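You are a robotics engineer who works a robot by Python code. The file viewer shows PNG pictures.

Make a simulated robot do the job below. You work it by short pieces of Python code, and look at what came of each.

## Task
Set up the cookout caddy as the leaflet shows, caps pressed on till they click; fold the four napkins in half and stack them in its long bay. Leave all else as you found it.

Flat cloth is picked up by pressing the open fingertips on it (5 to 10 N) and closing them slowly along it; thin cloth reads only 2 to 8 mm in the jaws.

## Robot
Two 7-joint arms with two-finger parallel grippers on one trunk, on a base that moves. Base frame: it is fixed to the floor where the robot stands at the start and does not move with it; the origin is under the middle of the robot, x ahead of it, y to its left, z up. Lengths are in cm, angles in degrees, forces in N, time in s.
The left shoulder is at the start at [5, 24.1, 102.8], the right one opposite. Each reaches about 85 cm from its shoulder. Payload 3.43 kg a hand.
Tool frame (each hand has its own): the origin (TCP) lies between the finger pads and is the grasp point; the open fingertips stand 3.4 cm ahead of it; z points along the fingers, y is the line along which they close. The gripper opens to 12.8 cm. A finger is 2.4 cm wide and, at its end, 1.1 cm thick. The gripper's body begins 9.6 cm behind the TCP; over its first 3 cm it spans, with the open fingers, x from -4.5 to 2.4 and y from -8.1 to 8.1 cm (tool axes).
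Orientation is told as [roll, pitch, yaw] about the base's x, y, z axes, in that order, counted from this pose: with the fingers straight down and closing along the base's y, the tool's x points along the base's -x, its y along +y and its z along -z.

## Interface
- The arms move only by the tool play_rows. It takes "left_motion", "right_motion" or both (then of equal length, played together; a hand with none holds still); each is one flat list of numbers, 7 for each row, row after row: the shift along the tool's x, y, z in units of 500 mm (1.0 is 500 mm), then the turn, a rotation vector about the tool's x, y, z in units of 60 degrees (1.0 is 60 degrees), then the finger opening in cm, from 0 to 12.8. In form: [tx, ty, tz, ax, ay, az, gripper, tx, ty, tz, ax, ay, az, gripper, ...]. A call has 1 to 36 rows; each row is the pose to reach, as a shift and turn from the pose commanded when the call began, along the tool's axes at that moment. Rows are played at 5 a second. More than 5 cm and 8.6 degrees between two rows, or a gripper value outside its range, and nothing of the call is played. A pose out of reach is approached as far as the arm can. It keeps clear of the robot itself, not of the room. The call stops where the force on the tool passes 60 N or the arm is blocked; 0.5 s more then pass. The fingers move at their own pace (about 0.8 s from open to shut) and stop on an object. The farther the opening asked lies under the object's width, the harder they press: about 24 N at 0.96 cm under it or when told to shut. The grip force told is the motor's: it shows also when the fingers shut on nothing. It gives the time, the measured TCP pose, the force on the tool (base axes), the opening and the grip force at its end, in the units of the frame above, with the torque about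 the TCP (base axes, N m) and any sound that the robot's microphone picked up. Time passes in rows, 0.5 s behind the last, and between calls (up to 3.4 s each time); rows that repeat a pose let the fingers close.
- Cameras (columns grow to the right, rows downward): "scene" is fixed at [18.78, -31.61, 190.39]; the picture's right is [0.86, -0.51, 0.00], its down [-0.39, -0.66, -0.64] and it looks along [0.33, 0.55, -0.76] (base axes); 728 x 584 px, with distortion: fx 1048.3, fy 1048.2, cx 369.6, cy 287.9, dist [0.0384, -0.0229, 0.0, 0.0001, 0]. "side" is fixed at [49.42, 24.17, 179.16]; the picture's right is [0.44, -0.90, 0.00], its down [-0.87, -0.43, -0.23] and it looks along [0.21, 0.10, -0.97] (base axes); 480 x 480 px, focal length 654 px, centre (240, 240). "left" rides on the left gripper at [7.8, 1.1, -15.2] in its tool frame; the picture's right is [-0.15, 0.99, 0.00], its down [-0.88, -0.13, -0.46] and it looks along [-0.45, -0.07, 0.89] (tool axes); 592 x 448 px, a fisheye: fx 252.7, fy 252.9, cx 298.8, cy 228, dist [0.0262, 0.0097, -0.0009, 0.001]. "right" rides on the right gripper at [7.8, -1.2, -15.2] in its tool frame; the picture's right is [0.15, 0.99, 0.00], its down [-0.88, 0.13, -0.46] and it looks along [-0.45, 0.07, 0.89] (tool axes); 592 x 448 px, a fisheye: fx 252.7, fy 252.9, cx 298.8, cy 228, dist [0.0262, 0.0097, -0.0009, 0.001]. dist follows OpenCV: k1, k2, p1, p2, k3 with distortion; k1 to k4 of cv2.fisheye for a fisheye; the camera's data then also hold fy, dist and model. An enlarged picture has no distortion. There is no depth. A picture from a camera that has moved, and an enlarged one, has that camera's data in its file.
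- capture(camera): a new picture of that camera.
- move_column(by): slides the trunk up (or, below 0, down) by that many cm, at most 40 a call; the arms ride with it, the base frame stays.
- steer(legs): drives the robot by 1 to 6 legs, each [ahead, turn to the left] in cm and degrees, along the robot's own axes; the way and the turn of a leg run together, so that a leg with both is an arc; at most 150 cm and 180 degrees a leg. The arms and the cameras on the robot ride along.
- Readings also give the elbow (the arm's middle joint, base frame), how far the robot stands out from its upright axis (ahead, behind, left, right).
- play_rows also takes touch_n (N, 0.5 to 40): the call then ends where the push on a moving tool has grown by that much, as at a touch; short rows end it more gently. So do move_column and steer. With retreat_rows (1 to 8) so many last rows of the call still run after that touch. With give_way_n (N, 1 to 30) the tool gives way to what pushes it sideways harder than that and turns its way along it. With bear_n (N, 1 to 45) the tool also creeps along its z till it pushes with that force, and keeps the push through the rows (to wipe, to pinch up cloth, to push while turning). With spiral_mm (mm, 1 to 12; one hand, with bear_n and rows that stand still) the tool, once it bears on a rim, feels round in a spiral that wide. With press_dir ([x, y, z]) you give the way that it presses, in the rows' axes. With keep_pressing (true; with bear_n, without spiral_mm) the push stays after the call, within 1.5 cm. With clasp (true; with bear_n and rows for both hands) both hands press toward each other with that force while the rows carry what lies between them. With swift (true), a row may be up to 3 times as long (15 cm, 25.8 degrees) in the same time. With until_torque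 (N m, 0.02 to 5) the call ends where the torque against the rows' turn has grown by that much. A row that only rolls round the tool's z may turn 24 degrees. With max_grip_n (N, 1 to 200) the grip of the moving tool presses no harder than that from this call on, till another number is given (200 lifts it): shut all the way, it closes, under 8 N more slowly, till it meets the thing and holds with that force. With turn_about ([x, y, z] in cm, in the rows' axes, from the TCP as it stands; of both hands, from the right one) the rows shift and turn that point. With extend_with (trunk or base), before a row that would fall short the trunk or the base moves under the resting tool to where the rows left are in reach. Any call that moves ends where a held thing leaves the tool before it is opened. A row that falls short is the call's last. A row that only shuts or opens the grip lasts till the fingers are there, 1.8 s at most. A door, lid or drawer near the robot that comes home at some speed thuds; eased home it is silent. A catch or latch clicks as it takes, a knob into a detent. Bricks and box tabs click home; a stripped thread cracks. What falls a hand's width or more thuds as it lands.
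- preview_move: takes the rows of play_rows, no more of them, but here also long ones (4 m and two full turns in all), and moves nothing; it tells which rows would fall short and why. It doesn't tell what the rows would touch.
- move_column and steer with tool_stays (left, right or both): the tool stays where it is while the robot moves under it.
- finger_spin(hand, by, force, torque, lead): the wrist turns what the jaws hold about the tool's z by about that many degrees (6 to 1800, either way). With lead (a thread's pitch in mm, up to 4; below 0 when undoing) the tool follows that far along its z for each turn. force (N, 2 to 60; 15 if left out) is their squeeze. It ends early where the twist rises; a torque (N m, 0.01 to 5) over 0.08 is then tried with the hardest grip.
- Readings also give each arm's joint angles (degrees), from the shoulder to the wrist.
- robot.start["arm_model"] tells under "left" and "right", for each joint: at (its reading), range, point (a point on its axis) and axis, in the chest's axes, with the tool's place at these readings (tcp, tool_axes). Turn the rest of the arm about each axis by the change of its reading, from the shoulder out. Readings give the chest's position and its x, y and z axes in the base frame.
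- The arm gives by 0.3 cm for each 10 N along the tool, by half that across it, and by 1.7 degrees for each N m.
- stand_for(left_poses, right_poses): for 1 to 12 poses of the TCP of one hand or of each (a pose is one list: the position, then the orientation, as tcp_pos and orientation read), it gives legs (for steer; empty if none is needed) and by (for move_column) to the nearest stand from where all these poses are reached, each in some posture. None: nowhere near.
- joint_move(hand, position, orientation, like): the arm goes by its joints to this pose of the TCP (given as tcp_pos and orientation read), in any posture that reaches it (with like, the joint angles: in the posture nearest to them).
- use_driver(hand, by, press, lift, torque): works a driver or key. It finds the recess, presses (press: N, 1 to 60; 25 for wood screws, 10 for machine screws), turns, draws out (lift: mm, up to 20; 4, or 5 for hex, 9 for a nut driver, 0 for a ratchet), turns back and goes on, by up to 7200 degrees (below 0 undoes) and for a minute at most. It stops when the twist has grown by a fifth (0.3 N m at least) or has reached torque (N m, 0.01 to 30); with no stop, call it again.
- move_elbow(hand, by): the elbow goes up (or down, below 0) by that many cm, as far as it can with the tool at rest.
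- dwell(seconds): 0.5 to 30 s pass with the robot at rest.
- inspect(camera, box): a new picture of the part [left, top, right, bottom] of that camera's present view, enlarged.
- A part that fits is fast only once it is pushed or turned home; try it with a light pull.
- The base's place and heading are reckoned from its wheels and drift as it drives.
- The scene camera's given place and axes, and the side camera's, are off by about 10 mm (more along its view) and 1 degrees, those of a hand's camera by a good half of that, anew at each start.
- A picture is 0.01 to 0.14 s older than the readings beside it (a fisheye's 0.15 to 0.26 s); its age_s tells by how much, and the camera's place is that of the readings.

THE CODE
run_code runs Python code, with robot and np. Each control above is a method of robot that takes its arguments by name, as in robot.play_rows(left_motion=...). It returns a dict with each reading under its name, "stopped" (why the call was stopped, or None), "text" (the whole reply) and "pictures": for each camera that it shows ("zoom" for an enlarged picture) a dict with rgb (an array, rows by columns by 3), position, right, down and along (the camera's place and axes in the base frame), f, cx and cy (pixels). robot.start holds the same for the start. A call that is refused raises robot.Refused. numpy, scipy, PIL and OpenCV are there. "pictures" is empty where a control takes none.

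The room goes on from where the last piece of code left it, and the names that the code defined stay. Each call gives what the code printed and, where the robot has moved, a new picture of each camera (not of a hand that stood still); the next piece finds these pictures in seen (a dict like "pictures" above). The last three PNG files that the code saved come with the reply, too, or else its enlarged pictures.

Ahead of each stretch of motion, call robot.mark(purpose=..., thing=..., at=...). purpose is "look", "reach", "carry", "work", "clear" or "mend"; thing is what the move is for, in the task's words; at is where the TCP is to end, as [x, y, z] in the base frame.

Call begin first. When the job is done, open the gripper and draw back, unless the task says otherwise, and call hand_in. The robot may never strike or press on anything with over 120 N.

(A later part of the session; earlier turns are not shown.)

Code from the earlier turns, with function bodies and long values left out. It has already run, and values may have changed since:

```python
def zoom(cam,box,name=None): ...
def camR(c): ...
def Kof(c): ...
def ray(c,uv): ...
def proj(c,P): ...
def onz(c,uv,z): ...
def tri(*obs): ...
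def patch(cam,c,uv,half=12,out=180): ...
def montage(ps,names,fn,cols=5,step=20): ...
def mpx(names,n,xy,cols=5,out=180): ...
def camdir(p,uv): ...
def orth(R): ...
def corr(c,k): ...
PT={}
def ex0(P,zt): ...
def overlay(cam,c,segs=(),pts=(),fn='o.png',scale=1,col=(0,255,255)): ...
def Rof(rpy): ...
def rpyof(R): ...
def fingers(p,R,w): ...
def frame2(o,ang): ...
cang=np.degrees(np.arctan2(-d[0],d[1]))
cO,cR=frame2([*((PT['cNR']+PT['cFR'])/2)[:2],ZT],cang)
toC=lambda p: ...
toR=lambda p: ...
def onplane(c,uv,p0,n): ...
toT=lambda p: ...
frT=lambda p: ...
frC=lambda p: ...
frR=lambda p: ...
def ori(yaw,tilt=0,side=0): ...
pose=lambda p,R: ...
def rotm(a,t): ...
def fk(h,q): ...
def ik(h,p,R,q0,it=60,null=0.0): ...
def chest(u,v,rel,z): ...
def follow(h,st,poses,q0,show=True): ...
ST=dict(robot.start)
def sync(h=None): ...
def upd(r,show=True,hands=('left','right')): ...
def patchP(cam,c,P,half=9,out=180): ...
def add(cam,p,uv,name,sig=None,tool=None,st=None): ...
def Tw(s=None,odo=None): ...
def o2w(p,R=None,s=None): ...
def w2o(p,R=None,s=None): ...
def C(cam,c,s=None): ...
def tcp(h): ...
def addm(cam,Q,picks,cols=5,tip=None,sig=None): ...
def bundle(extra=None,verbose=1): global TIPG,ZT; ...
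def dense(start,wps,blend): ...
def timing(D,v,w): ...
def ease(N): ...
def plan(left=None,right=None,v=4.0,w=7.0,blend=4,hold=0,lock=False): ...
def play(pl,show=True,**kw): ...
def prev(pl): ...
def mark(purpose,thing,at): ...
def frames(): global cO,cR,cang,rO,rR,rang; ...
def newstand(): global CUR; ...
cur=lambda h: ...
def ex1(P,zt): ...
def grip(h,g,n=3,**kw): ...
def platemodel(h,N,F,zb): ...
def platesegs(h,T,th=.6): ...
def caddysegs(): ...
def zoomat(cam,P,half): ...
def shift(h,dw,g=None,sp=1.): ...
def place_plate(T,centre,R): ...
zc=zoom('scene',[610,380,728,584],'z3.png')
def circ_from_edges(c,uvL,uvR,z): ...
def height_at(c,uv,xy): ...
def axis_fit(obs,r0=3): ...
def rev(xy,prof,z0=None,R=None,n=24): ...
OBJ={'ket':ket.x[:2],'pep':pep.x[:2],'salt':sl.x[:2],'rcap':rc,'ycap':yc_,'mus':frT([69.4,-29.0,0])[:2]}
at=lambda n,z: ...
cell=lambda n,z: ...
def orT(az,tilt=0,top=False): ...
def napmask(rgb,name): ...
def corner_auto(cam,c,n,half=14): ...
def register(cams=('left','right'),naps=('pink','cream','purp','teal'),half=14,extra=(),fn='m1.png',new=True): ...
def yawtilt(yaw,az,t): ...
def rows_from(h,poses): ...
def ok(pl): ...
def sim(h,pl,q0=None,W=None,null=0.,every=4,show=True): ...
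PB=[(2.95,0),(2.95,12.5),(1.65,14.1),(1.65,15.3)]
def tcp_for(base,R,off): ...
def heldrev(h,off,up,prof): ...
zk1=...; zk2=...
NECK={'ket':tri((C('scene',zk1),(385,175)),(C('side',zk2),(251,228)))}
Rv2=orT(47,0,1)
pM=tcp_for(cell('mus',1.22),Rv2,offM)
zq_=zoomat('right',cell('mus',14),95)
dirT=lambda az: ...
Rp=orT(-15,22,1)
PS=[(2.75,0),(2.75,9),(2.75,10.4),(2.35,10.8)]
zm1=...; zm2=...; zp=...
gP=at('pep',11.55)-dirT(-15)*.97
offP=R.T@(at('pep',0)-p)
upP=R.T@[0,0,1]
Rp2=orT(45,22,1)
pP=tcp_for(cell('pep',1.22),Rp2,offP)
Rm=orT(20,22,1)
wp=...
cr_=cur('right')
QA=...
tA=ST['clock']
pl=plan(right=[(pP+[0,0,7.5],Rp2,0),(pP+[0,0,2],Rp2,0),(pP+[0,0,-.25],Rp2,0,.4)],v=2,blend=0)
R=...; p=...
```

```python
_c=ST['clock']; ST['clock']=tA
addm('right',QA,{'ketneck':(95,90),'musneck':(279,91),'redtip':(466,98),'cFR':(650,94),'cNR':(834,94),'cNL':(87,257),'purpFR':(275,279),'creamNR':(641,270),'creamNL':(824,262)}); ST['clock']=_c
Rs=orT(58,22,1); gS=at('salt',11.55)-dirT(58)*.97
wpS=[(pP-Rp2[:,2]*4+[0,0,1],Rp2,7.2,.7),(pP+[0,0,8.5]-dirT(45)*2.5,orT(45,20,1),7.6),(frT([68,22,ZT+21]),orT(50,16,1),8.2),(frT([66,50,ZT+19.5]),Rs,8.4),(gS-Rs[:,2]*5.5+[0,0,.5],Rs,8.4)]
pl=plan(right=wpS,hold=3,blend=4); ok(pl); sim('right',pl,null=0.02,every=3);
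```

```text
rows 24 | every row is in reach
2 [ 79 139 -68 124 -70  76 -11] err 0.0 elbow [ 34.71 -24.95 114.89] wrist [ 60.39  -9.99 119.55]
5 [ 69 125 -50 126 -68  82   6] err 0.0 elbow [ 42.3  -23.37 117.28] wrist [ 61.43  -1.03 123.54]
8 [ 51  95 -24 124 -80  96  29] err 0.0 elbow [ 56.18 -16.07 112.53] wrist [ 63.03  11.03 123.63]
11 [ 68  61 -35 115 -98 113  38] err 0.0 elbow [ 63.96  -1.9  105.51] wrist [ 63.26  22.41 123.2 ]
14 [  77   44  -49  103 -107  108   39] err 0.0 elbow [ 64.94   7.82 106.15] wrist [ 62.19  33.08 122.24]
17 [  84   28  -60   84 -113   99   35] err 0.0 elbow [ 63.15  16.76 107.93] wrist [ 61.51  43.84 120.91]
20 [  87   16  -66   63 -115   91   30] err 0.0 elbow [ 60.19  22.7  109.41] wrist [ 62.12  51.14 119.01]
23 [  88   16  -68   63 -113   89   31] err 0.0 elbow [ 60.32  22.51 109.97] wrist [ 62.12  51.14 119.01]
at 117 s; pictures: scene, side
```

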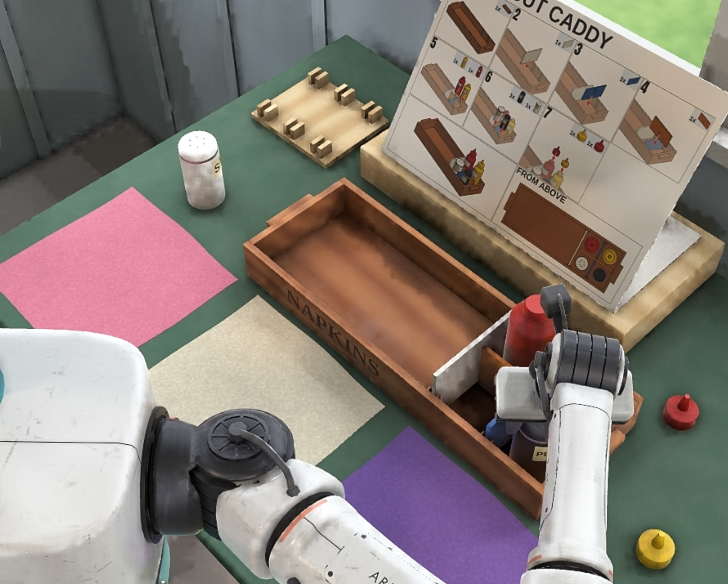

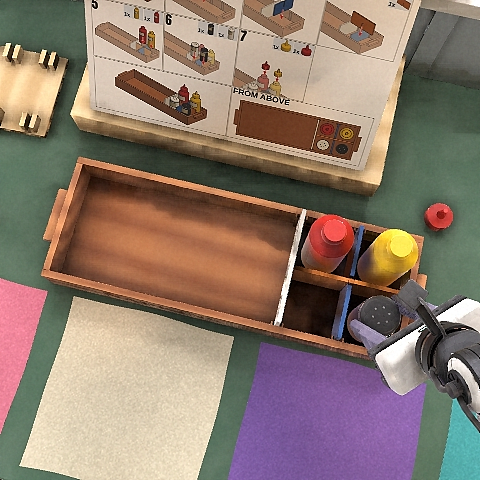

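```python
mark('clear','pepper shaker',pP+[0,0,8])
play(plan(right=[shift('right',[0,0,.25],g=7.0)],hold=1),show=False)
pl=plan(right=wpS,hold=3,blend=4)
mark('reach','salt shaker',gS); play(pl); print(toT(o2w(ST['right_elbow'])))
zs_=zoomat('right',at('salt',7),60); overlay('right',zs_,rev(OBJ['salt'],PS),fn='o1.png')
cr_=cur('right'); QB={n:patchP('right',cr_,PT[n],10) for n in ('pinkFL','pinkFR','pinkNL','pinkNR','cNL','cFL','creamFL')}; tB=ST['clock']
montage(list(QB.values()),list(QB),'m1.png')
```

```text
t 123.0 stopped: None
  right [54.0, 70.08, 97.09] [0.1, 21.9, -110.8] F [0.7, -0.3, -0.2] M [-0.02, -0.1, 0.03] w 8.39 gf 0.1 q [87.1, 15.7, -65.9, 63.1, -115.1, 90.6, 30.2]
   ["right joints allow a turn about the tool's z of: [150.0, -200.0]"]
[ 60.15  22.8  109.5 ]
at 123 s; pictures: scene, right, side, o1.png, m1.png
```

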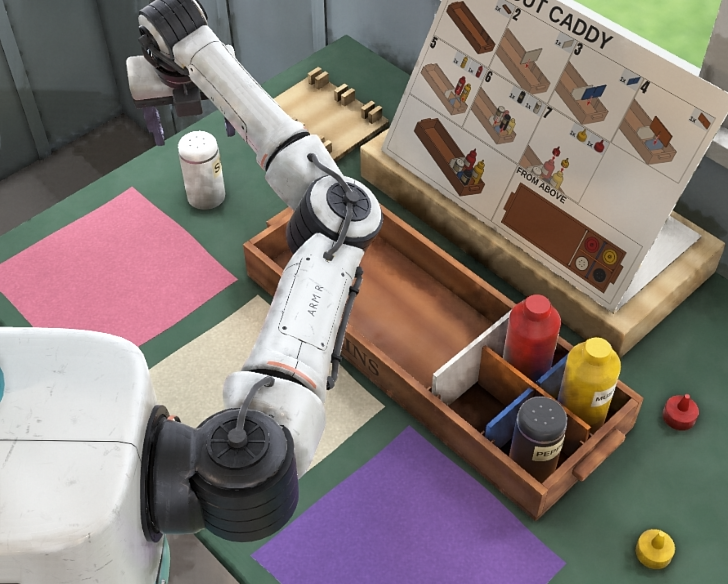

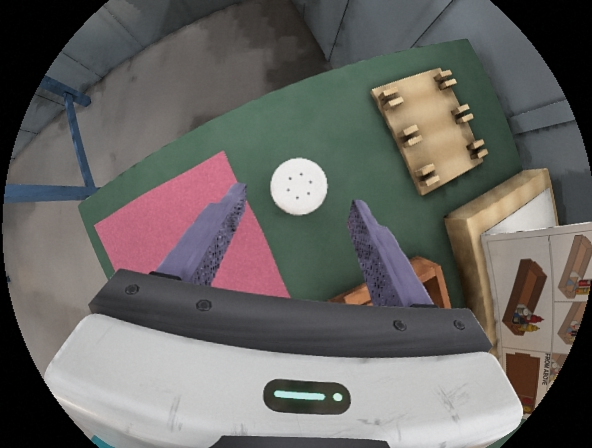

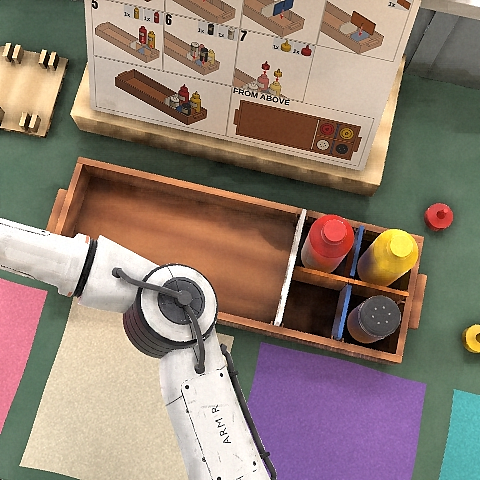

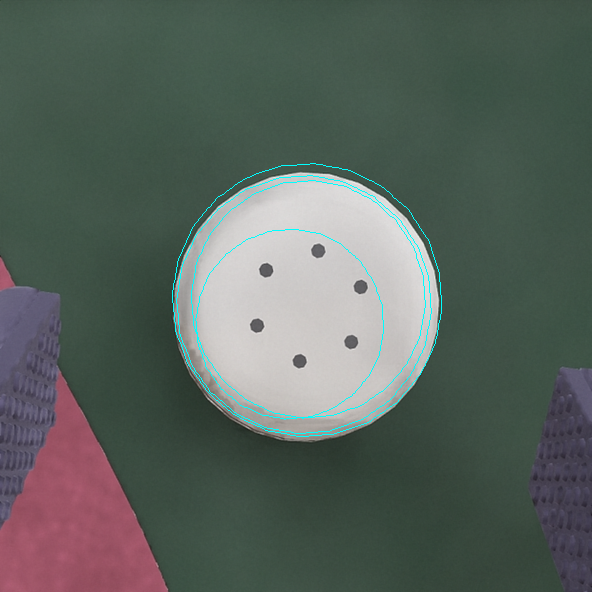

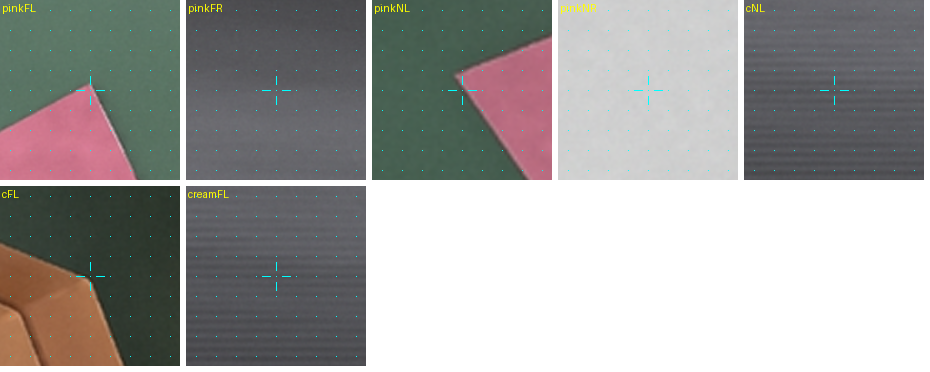

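```python
addm('right',QB,{'pinkFL':(91,84),'pinkNL':(455,75),'cFL':(90,278)})
OBJ['salt']=onz(C('right',zs_),(309,306),ZT+10.8)[:2]; print(toT(at('salt',0)))
gS=at('salt',11.55)-dirT(58)*.97
play(plan(right=[(gS-Rs[:,2]*2.5+[0,0,.3],Rs,8.0),(gS,Rs,7.8,.7)],v=2.5,blend=1),show=False); grip('right',0.0,n=3)
p,R=tcp('right'); offS=R.T@(at('salt',0)-p); upS=R.T@[0,0,1]; print(offS,upS); offS[1]=0
Rs2=orT(52,22,1); pS=tcp_for(cell('salt',1.22),Rs2,offS)
wp=[(gS+[0,0,3],Rs,0,.6),(gS+[0,0,11]-dirT(80)*3,Rs,0),(tcp_for(frT([69,22,ZT+12.2]),Rs2,offS),Rs2,0),(pS+[0,0,11],Rs2,0),(pS+[0,0,9.8],Rs2,0,.6)]
pl=plan(right=wp,hold=3,v=3.8,blend=3)
if ST['right_width']>5.0 and ok(pl):
    mark('carry','salt shaker',pS); play(pl); print(toT(o2w(ST['right_elbow'])))
    p,R=tcp('right'); print('base in caddy',toC(p+R@offS),cR.T@R@upS)
    sg=heldrev('right',offS,upS,PS)+caddysegs()
    overlay('side',zoomat('side',cell('salt',12),60),sg,fn='o1.png'); zq2=zoomat('right',cell('salt',14),110); overlay('right',zq2,sg,pts=[PT['ketneck'],PT['musneck']],fn='o3.png')
    cr_=cur('right'); QC={n:patchP('right',cr_,PT[n],w) for n,w in (('ketneck',22),('musneck',22),('redtip',10),('cFR',10),('cNR',10),('cNL',10),('cFL',10),('purpFR',10),('creamNR',10),('creamNL',10))}; tC=ST['clock']
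    montage(list(QC.values()),list(QC),'m1.png')
```

```text
[68.37 61.11 79.98]
t 125.6 stopped: None
  right [54.69, 71.89, 91.54] [0.1, 21.9, -110.8] F [0.6, -0.9, 1.1] M [0.08, 0.0, 0.1] w 5.52 gf 24.1 q [83.0, 13.5, -68.1, 57.7, -117.4, 83.8, 27.9]
   ["right joints allow a turn about the tool's z of: [150.0, -200.0]"]
[-3.4   0.07 11.09] [ 0.37  0.   -0.93]
rows 23 | every row is in reach
t 130.3 stopped: None
  right [65.18, 18.35, 102.52] [0.2, 22.0, -116.7] F [1.6, 0.8, -1.0] M [-0.15, 0.41, 0.18] w 5.52 gf 24.0 q [85.6, 117.3, -56.4, 124.1, -72.7, 91.0, 4.6]
   ["right joints allow a turn about the tool's z of: [190.0, -180.0]"]
[ 45.67 -23.06 112.1 ]
base in caddy [-4.25 13.42 10.98] [-0. -0.  1.]
at 130 s; pictures: scene, right, side, o1.png, o3.png, m1.png
```

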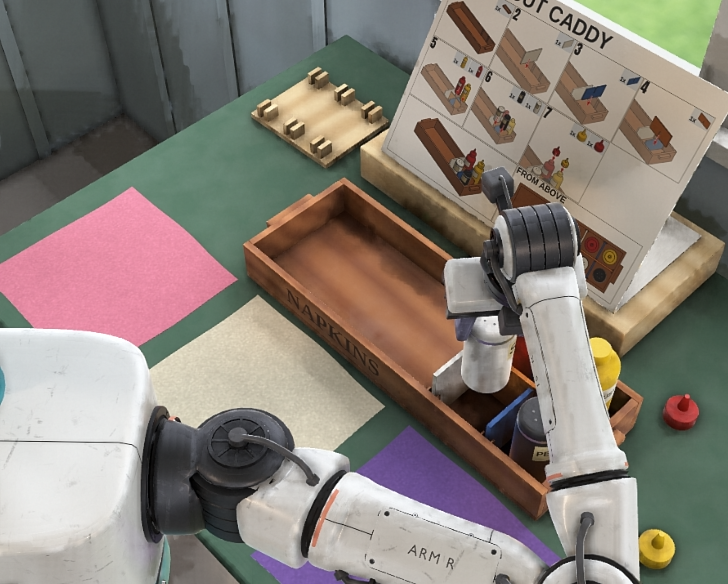

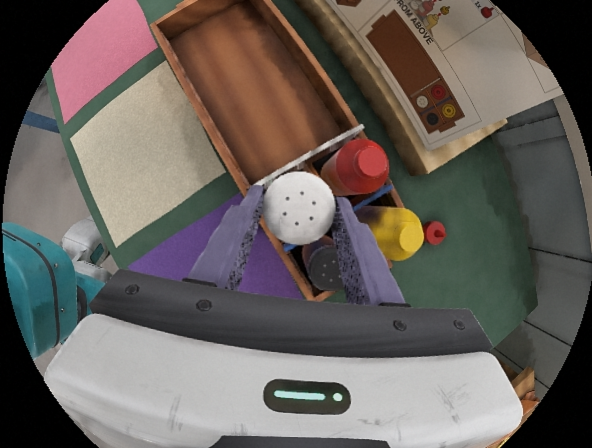

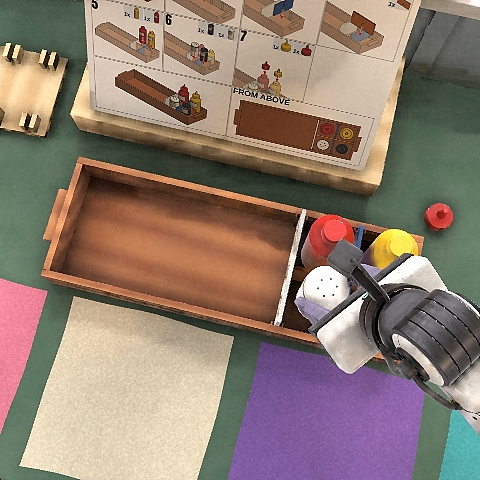

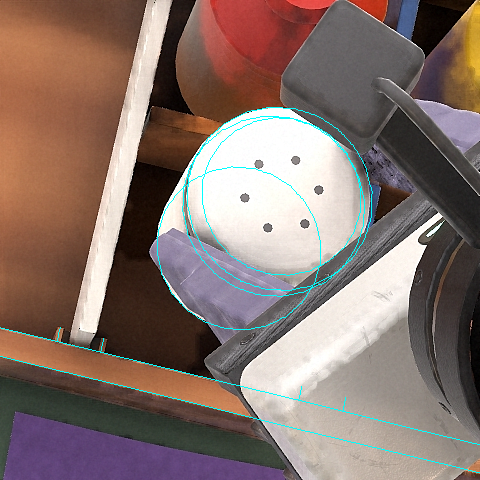

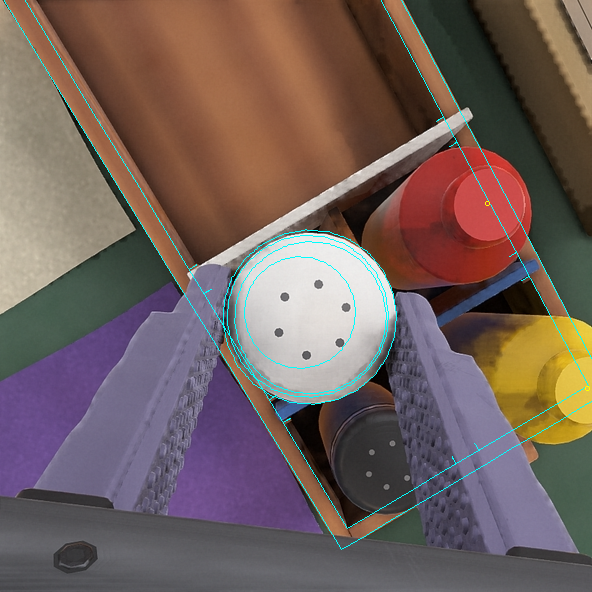

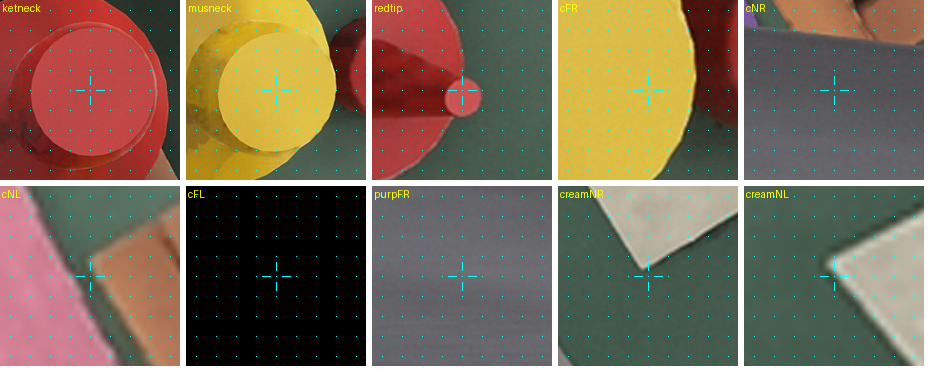

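```python
addm('right',QC,{'ketneck':(93,90),'musneck':(277,92),'redtip':(463,97),'cNL':(89,259),'creamNR':(641,269),'creamNL':(825,264)})
pl=plan(right=[(pS+[0,0,8.5],Rs2,0),(pS+[0,0,2],Rs2,0),(pS+[0,0,-.25],Rs2,0,.4)],v=2,blend=0)
if ok(pl):
    play(pl,touch_n=8); p,R=tcp('right'); print('base in caddy',toC(p+R@offS),cR.T@R@upS,toT(o2w(ST['right_elbow'])))
_c=ST['clock']; ST['clock']=97.9
for n,uv in(('cFR',(450,292)),('ketneck',(126,101)),('redtip',(568,266))): add('right',zq_,uv,n)
ST['clock']=_c
cl_=cur('left')
for n in('pinkFL','pinkNL','pinkNR','creamFL','creamFR','creamNL','creamNR','purpFL','purpNL'):
    r=corner_auto('left',cl_,n)
    if r: add('left',r[0],r[1],n)
bundle(ex1); frames(); print(cang,toC(PT['cFL']),toC(PT['ketneck']),toC(PT['musneck']),PT['redtip'])
```

```text
rows 9 | every row is in reach
t 134.7 stopped: None
  right [65.19, 18.37, 92.72] [0.3, 22.2, -116.7] F [-0.5, -0.8, 5.1] M [-0.11, -0.08, 0.05] w 5.52 gf 24.3 q [83.1, 123.5, -76.0, 130.7, -82.5, 71.6, 1.6]
   ["right joints allow a turn about the tool's z of: [170.0, -170.0]"]
base in caddy [-4.2  13.46  1.19] [-0.01 -0.    1.  ] [ 42.71 -24.11 112.3 ]
scene [-0.08  0.62 -0.63] [-0.39  0.05  0.38] sd [0.24 0.21 0.15] [0.08 0.1  0.08]
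side [-0.17 -0.06  1.26] [ 0.19  0.1  -0.21] sd [0.21 0.21 0.13] [0.11 0.11 0.09]
left [-0.43 -0.22  0.89] [ 0.1   0.25 -0.04] sd [0.04 0.06 0.12] [0.1  0.08 0.07]
right [ 0.21  0.14 -0.09] [-0.6  -0.36 -0.15] sd [0.03 0.06 0.12] [0.09 0.06 0.06]
ZT 79.83 0.12 cost 21.1 tip [1.18 6.47 3.39] odo {1: (array([-0.19,  0.5 ]), np.float64(0.5)), 2: (array([-0.16,  0.5 ]), np.float64(-0.17)), 3: (array([-0.,  0.]), np.float64(-0.0)), 4: (array([-0.13,  0.45]), np.float64(0.96))}
bad []
12.641440738857073 [ 9.21 51.93  6.69] [ 4.27 13.56 16.55] [ 4.27  4.85 16.61] [87.54  8.76 84.44]
at 135 s; pictures: scene, right, side, 462_zoom.png, 463_zoom.png, 464_zoom.png
```

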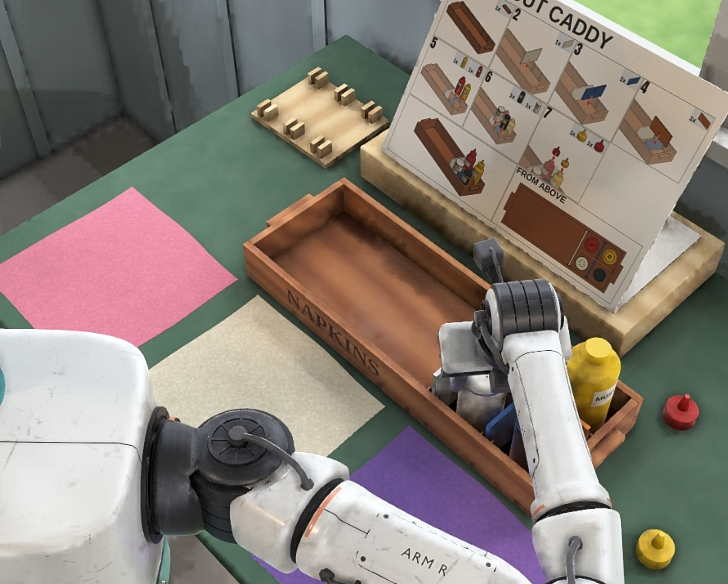

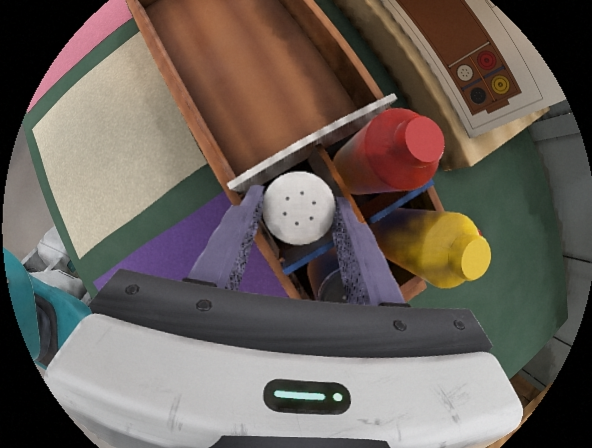

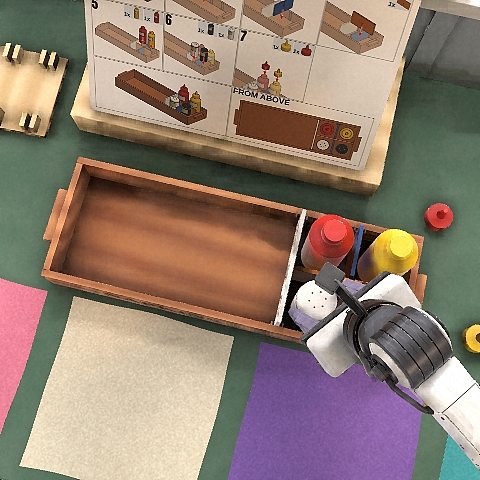

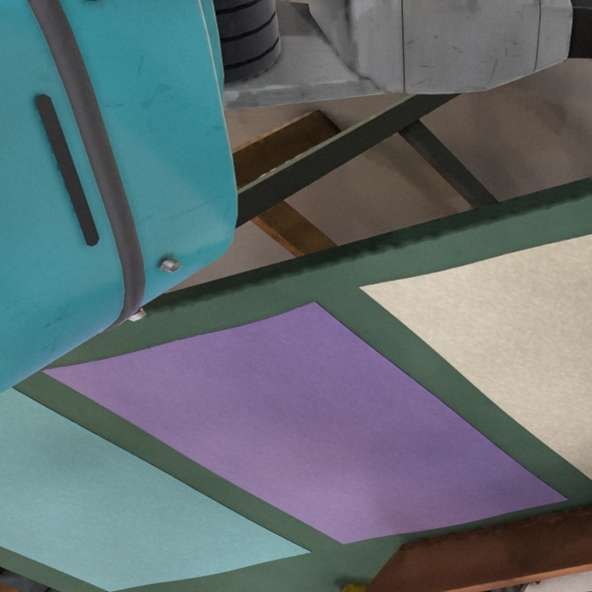

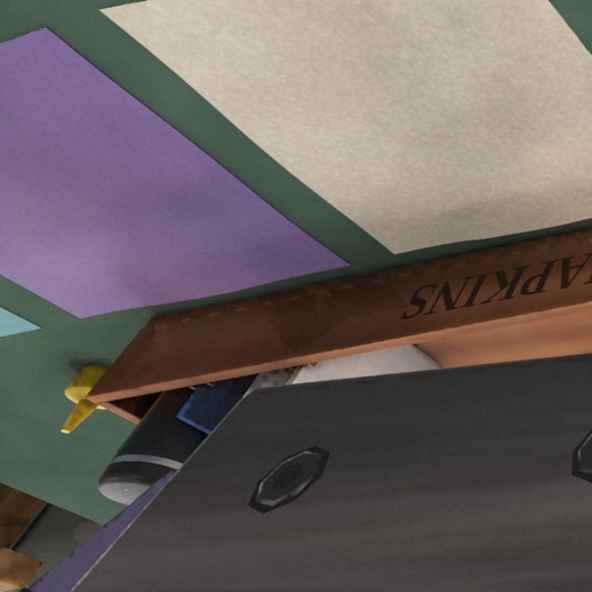

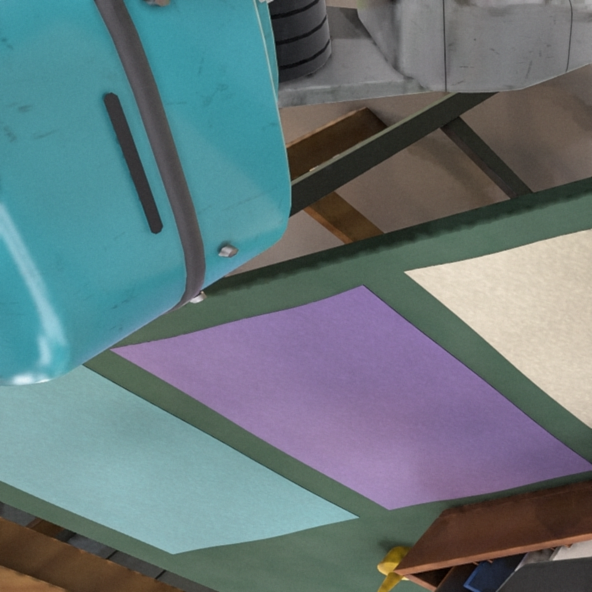

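```python
OBJ['rcap']=PT['redtip'][:2]; OBJ['ycap']=onz(C('scene',zc),(495,439),PT['redtip'][2])[:2]
mark('clear','salt shaker',pS+[0,0,8])
play(plan(right=[shift('right',[0,0,.25],g=6.8)],hold=1),show=False)
Ry=orT(15,0,1); gY=at('ycap',3.75)
wp=[(pS-Rs2[:,2]*4+[0,0,1.5],Rs2,6.8,.7),(pS+[0,0,9]-dirT(52)*3,orT(48,20,1),6.8),(frT([67,-15,ZT+20]),orT(25,6,1),6.4),(gY+[0,0,8],Ry,6.2),(gY+[0,0,4],Ry,6.2,.7)]
pl=plan(right=wp,hold=3,blend=4)
PC=[(1.95,0),(1.95,1.85),(.7,1.85),(.3,4.6)]
if ok(pl):
    mark('reach','yellow cap',gY); play(pl); print(toT(o2w(ST['right_elbow'])))
    zy=zoomat('right',at('ycap',2.5),42); overlay('right',zy,rev(OBJ['ycap'],PC),fn='o1.png')
```

```text
rows 17 | every row is in reach
t 138.9 stopped: None
  right [72.47, -4.89, 87.58] [-0.2, 0.0, -154.0] F [1.7, 0.5, 0.7] M [-0.13, 0.27, 0.06] w 6.22 gf 0.1 q [79.7, 127.3, -85.4, 96.8, -84.1, 85.7, 0.4]
   ["right joints allow a turn about the tool's z of: [170.0, -170.0]"]
[ 41.09 -24.53 113.2 ]
at 139 s; pictures: scene, right, side, o1.png
```

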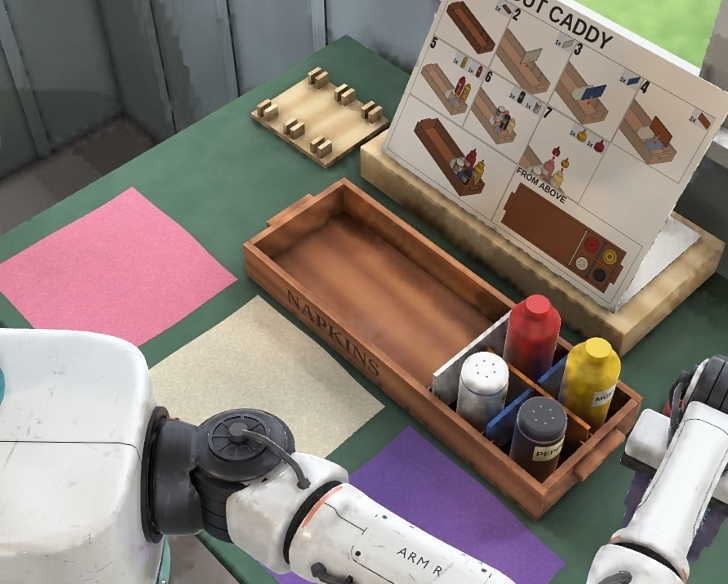

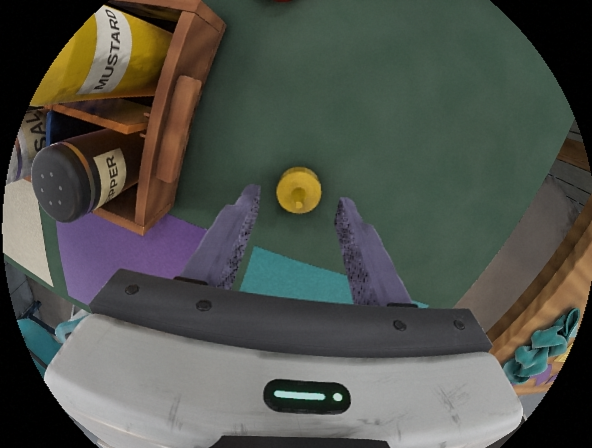

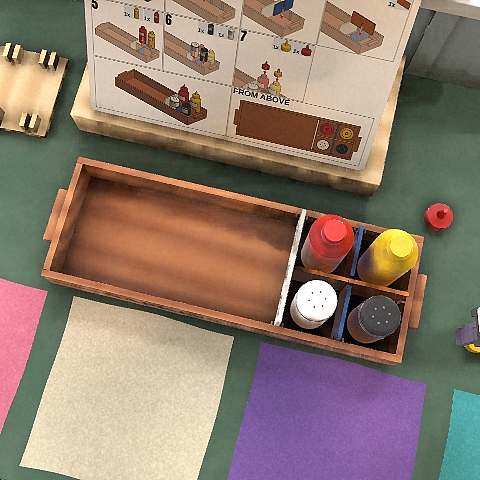

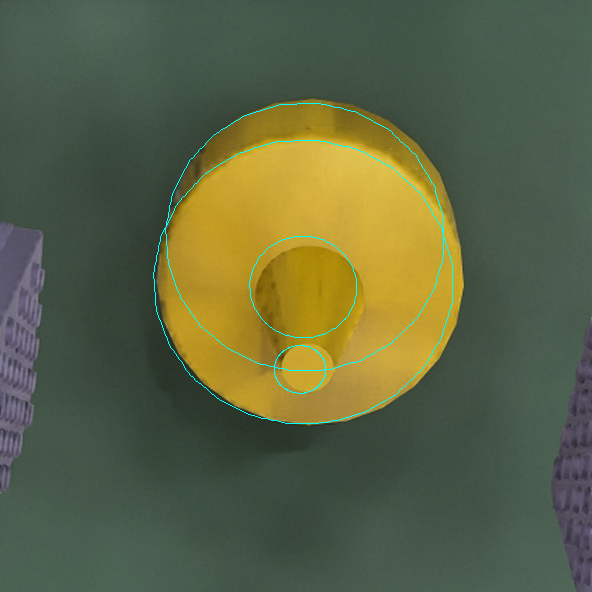

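```python
PC=[(2.0,0),(2.0,1.9),(.72,2.1),(.3,4.6)]
OBJ['ycap']=onz(C('right',zy),(307,368),ZT+4.6)[:2]; gY=at('ycap',3.75)
def neckcircle(n): return rev(PT[n+'neck'],[(1.4,0),(1.6,-.2),(1.6,-1.2),(2.97,-2.8)],PT[n+'neck'][2])
overlay('scene',zoomat('scene',(PT['ketneck']+PT['musneck'])/2,50),neckcircle('ket')+neckcircle('mus'),fn='o2.png')
play(plan(right=[(gY+[0,0,2],Ry,6.0),(gY,Ry,5.8,.7)],v=2,blend=1),show=False); grip('right',0.0,n=3)
p,R=tcp('right'); offY=R.T@(at('ycap',0)-p); upY=R.T@[0,0,1]; print(offY,upY); offY[1]=0
Ry2=orT(35,0,1); pY=tcp_for(PT['musneck'],Ry2,offY)
wp=[(gY+[0,0,3],Ry,0,.6),(gY+[0,0,19.5],Ry,0),(pY+[0,0,3.5],Ry2,0),(pY+[0,0,1.2],Ry2,0,.5)]
pl=plan(right=wp,hold=3,v=3.8,blend=2.2)
if ST['right_width']>3.5 and ok(pl):
    mark('carry','yellow cap',pY); play(pl); print(toT(o2w(ST['right_elbow'])))
    p,R=tcp('right'); print('cap - neck',cR.T@(p+R@offY-PT['musneck']),cR.T@R@upY)
    sg=heldrev('right',offY,upY,PC)+neckcircle('mus')
    zy2=zoomat('right',PT['musneck']+[0,0,1],55); overlay('right',zy2,sg,fn='o1.png'); overlay('side',zoomat('side',PT['musneck']+[0,0,1],40),sg,fn='o3.png')
```

```text
t 141.2 stopped: None
  right [72.54, -4.93, 83.6] [-0.2, 0.0, -154.0] F [1.0, 0.4, -0.2] M [-0.11, 0.16, 0.11] w 3.63 gf 23.6 q [80.0, 126.3, -92.5, 96.4, -85.0, 78.9, 0.3]
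   ["right joints allow a turn about the tool's z of: [170.0, -170.0]"]
[-0.02  0.03  3.77] [ 0. -0. -1.]
rows 17 | every row is in reach
t 144.7 stopped: None
  right [75.74, 12.56, 101.43] [-0.3, -0.1, -134.2] F [0.6, -0.7, 0.7] M [0.18, 0.05, 0.03] w 3.85 gf 23.9 q [32.6, 112.8, -26.6, 90.0, -70.5, 97.8, 1.0]
   ["right joints allow a turn about the tool's z of: [190.0, -170.0]"]
[ 51.88 -17.77 120.4 ]
cap - neck [-0.04  0.03  1.22] [ 0. -0.  1.]
at 145 s; pictures: scene, right, side, o2.png, o1.png, o3.png
```

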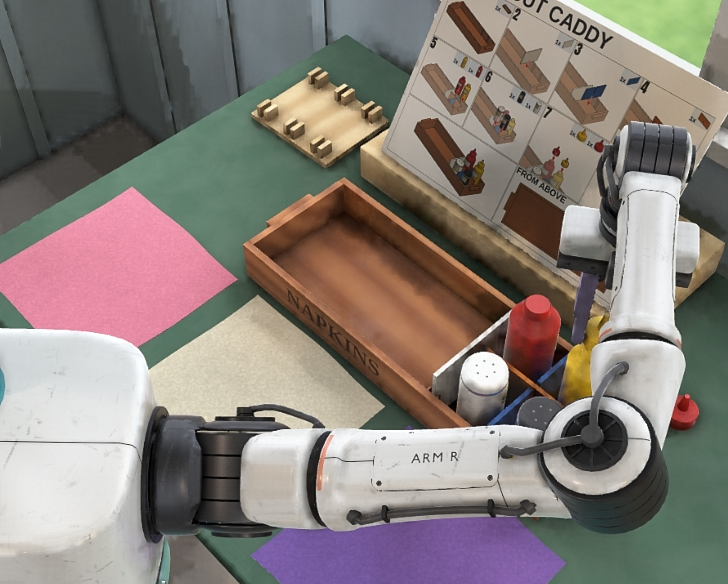

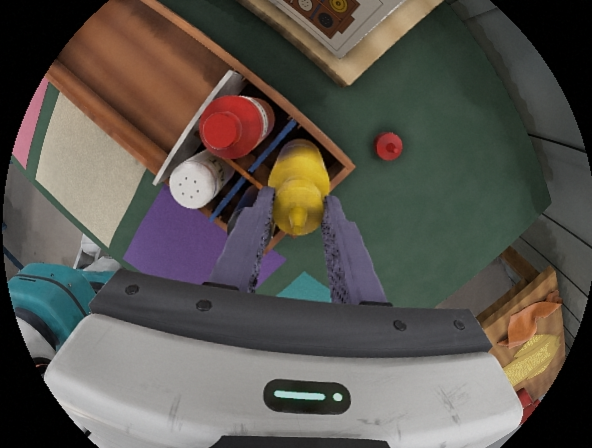

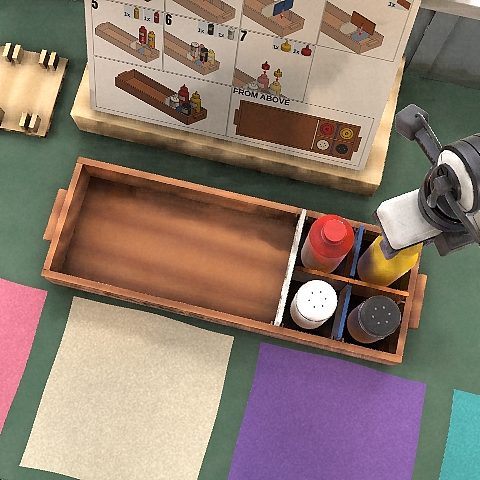

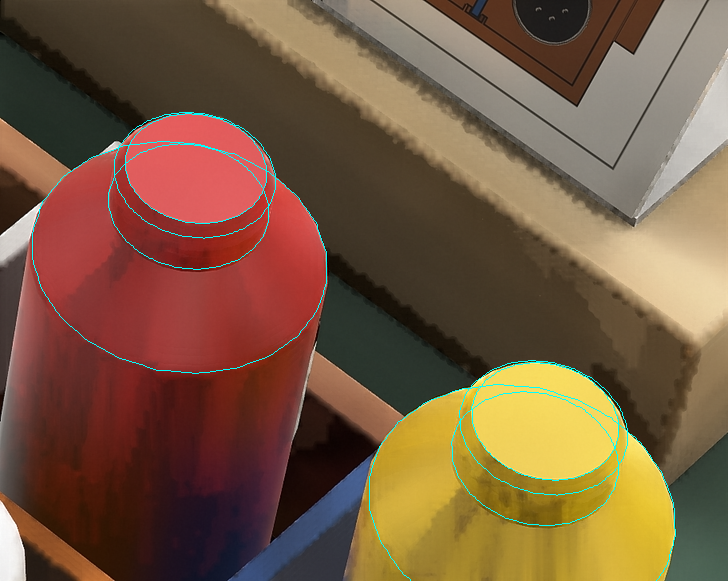

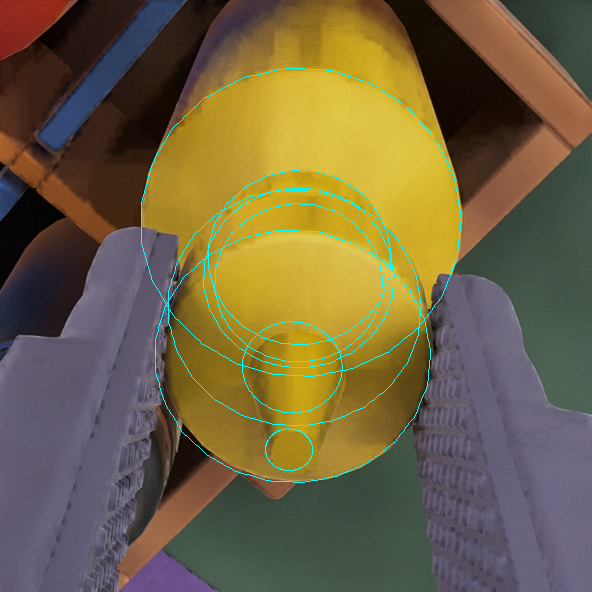

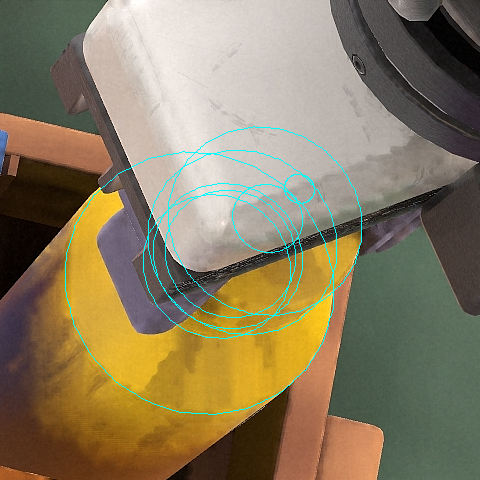

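```python
mark('work','yellow cap',pY-[0,0,1.2])
pl=plan(right=[shift('right',cR@[.03,-.02,-1.0]),shift('right',cR@[.03,-.02,-3.3],sp=.5)],v=.5,blend=0)
r=play(pl,touch_n=28); print(r['text'])
p,R=tcp('right'); print('cap - neck',cR.T@(p+R@offY-PT['musneck']),cR.T@R@upY)
sg=heldrev('right',offY,upY,PC)+neckcircle('mus')
overlay('right',zoomat('right',PT['musneck']+[0,0,1],55),sg,fn='o1.png');
```

```text
t 147.7 stopped: None
  right [75.72, 12.56, 98.79] [-0.2, 0.2, -134.3] F [1.0, -1.4, 12.3] M [0.01, 0.43, 0.14] w 3.88 gf 24.1 q [34.6, 112.7, -32.7, 92.3, -71.0, 93.0, 1.2]
   ["right joints allow a turn about the tool's z of: [200.0, -170.0]", 'heard: snap']
  ! right off by [-0.08  0.03  0.68]
clock: 147.7
left_tcp_pos: [14.22, 76.24, 106.02]
left_orientation: [0.0, -10.5, 4.8]
left_contact_force: [1.9, 0.8, -0.6]
left_moment: [-0.1, 0.16, -0.03]
left_width: 3.93
left_gripper_force: 0.1
left_joint angles: [-36.5, 136.9, 47.0, 89.9, 129.4, -80.0, -20.1]
left_elbow: [-16.5, 61.9, 128.2]
right_tcp_pos: [75.72, 12.56, 98.79]
right_orientation: [-0.2, 0.2, -134.3]
right_contact_force: [1.0, -1.4, 12.3]
right_moment: [0.01, 0.43, 0.14]
right_width: 3.88
right_gripper_force: 24.1
right_joint angles: [34.6, 112.7, -32.7, 92.3, -71.0, 93.0, 1.2]
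right_elbow: [54.0, -8.1, 120.0]
right joints allow a turn about the tool's z of: [200.0, -170.0]
trunk travel left (down, up): [-27.1, 13.0]
robot x, y, heading: [9.54, 20.8, 56.7]
stands out: [54.0, 28.0, 52.0, 67.0]
chest position: [9.37, 20.82, 109.99]
chest axes: [[0.5471, 0.8371, 0.0006], [-0.8371, 0.5471, -0.0011], [-0.0013, 0.0001, 1.0]]
heard: snap
cap - neck [-0.04  0.04 -1.42] [-0. -0.  1.]
at 148 s; pictures: scene, right, side, o1.png
```

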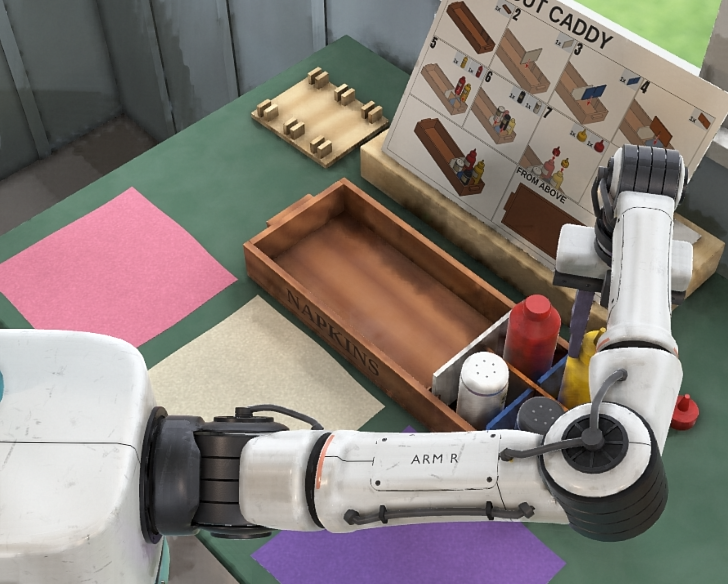

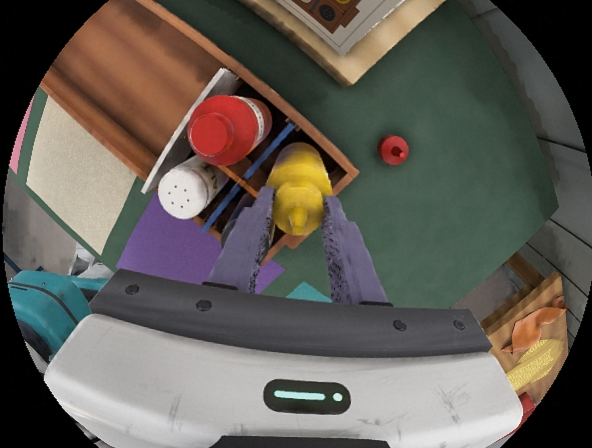

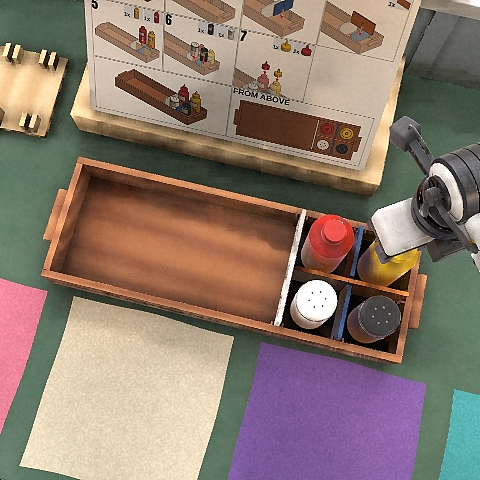

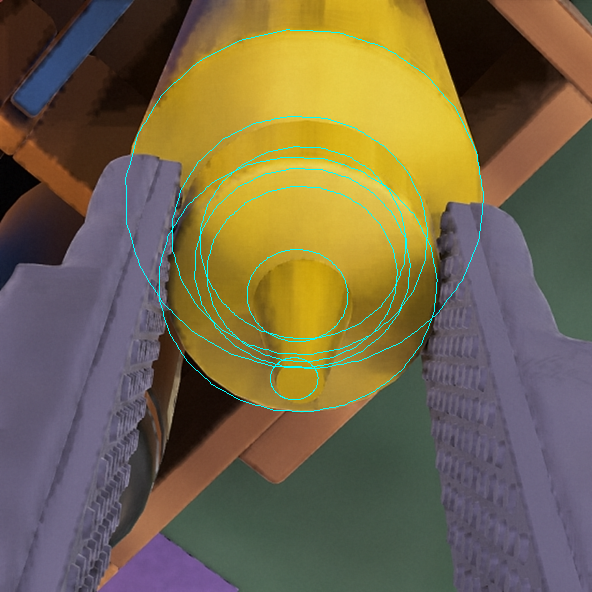

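```python
seatY=pY-[0,0,1.38]
r=play(plan(right=[(seatY+[0,0,.7],Ry2,0)],v=.6,hold=4))
p,R=tcp('right'); dz=(p+R@offY-PT['musneck'])[2]+1.4; print('lifted',dz)
sg=heldrev('right',offY,upY,PC+[(2.97,-1.4)])
overlay('right',zoomat('right',PT['musneck']+[0,0,1],55),sg,fn='o1.png')
overlay('side',zoomat('side',PT['musneck']+[0,0,-4],40),rev(PT['musneck'],[(2.97,-2.8),(2.97,-15.35)],PT['musneck'][2]),fn='o2.png');
```

```text
t 149.4 stopped: None
  right [75.79, 12.55, 99.39] [-0.3, -0.1, -134.2] F [1.7, 0.3, -4.2] M [-0.06, 0.26, -0.26] w 3.88 gf 23.8 q [33.9, 112.7, -30.9, 91.6, -70.8, 94.5, 1.1]
   ["right joints allow a turn about the tool's z of: [200.0, -170.0]"]
lifted 0.5825269338637695
at 149 s; pictures: scene, right, side, o1.png, o2.png
```

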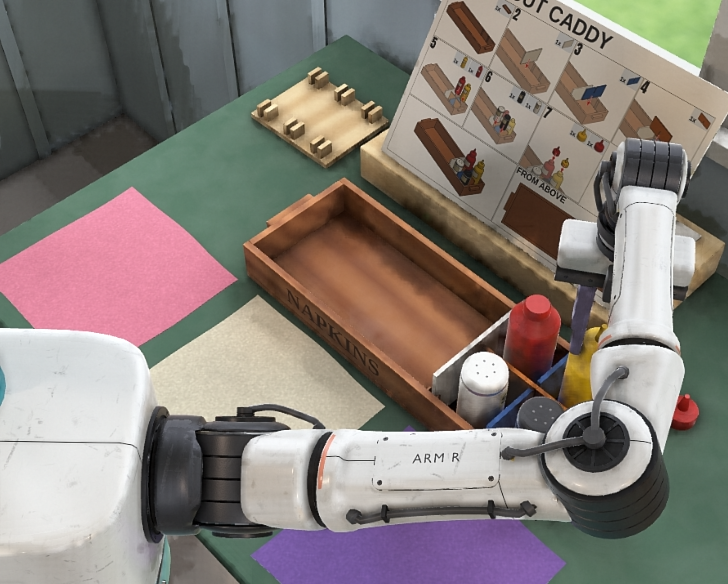

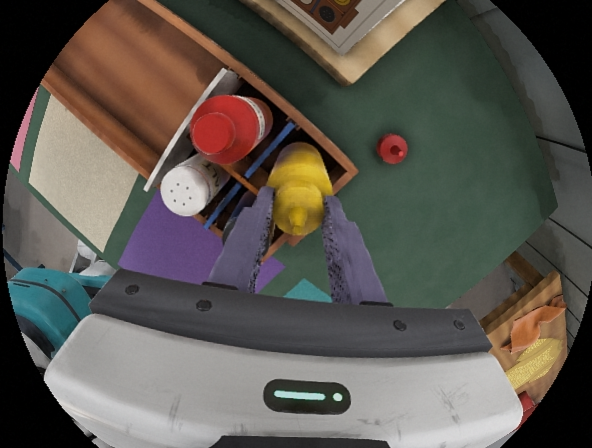

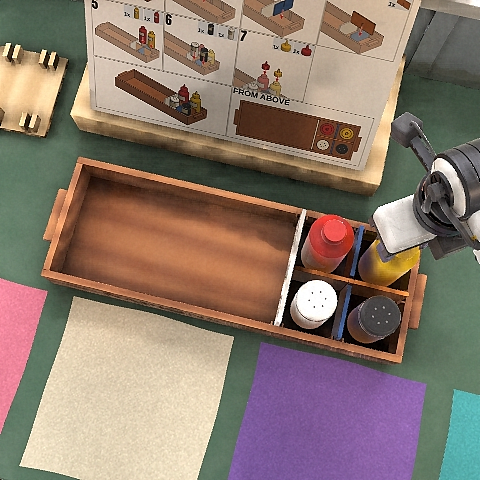

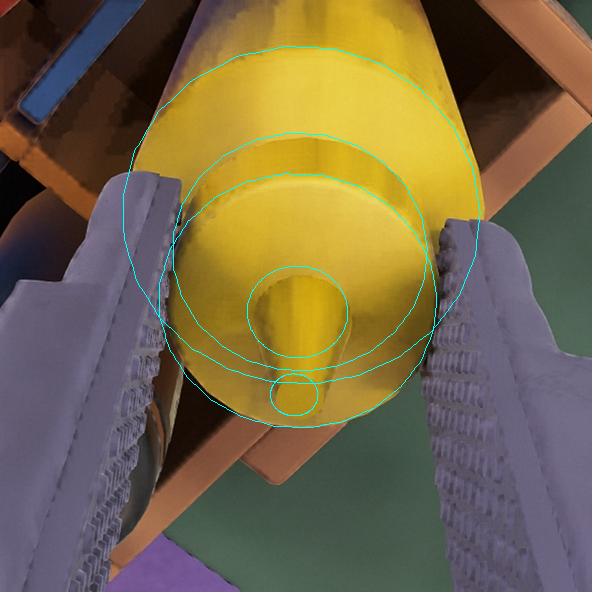

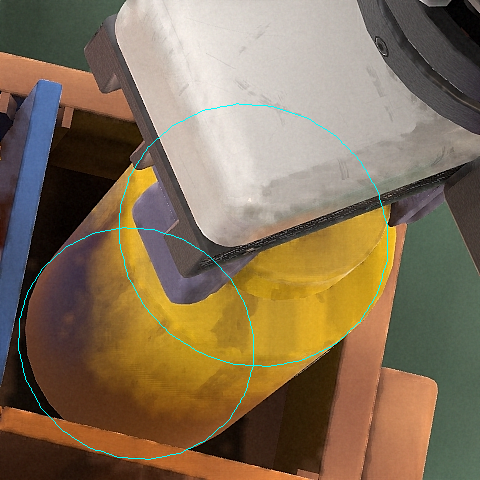

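```python
play(plan(right=[(seatY-[0,0,.08],Ry2,0)],v=.6,hold=1),show=False); print(ST['right_contact_force'])
mark('clear','yellow cap',seatY+[0,0,6])
grip('right',6.2,n=2,show=False)
Rr=orT(-28,0,1); gR=at('rcap',3.75)
wp=[(seatY+[0,0,3],Ry2,6.2,.7),(seatY+[0,0,6.5],Ry2,6.2),(gR+[0,0,17],orT(-15,0,1),6.0),(gR+[0,0,8],Rr,6.0),(gR+[0,0,4],Rr,6.0,.7)]
pl=plan(right=wp,hold=3,blend=2.5)
if ok(pl):
    mark('reach','red cap',gR); play(pl); print(toT(o2w(ST['right_elbow'])))
    zy=zoomat('right',at('rcap',2.5),42); overlay('right',zy,rev(OBJ['rcap'],PC),fn='o1.png')
    overlay('side',zoomat('side',(PT['ketneck']+PT['musneck'])/2,62),neckcircle('ket')+rev(PT['musneck'],PC,PT['musneck'][2]-1.4),fn='o2.png')
```

```text
[-0.3, 0.0, -0.7]
rows 18 | every row is in reach
t 154.8 stopped: None
  right [87.4, 7.02, 87.63] [0.2, -0.1, 163.3] F [0.6, 1.3, 0.6] M [-0.06, 0.01, 0.06] w 6.17 gf 0.1 q [-7.8, 102.4, -12.7, 58.1, -68.4, 79.8, 39.1]
   ["right joints allow a turn about the tool's z of: [140.0, -210.0]"]
[ 58.   -13.57 115.9 ]
at 155 s; pictures: scene, right, side, o1.png, o2.png
```

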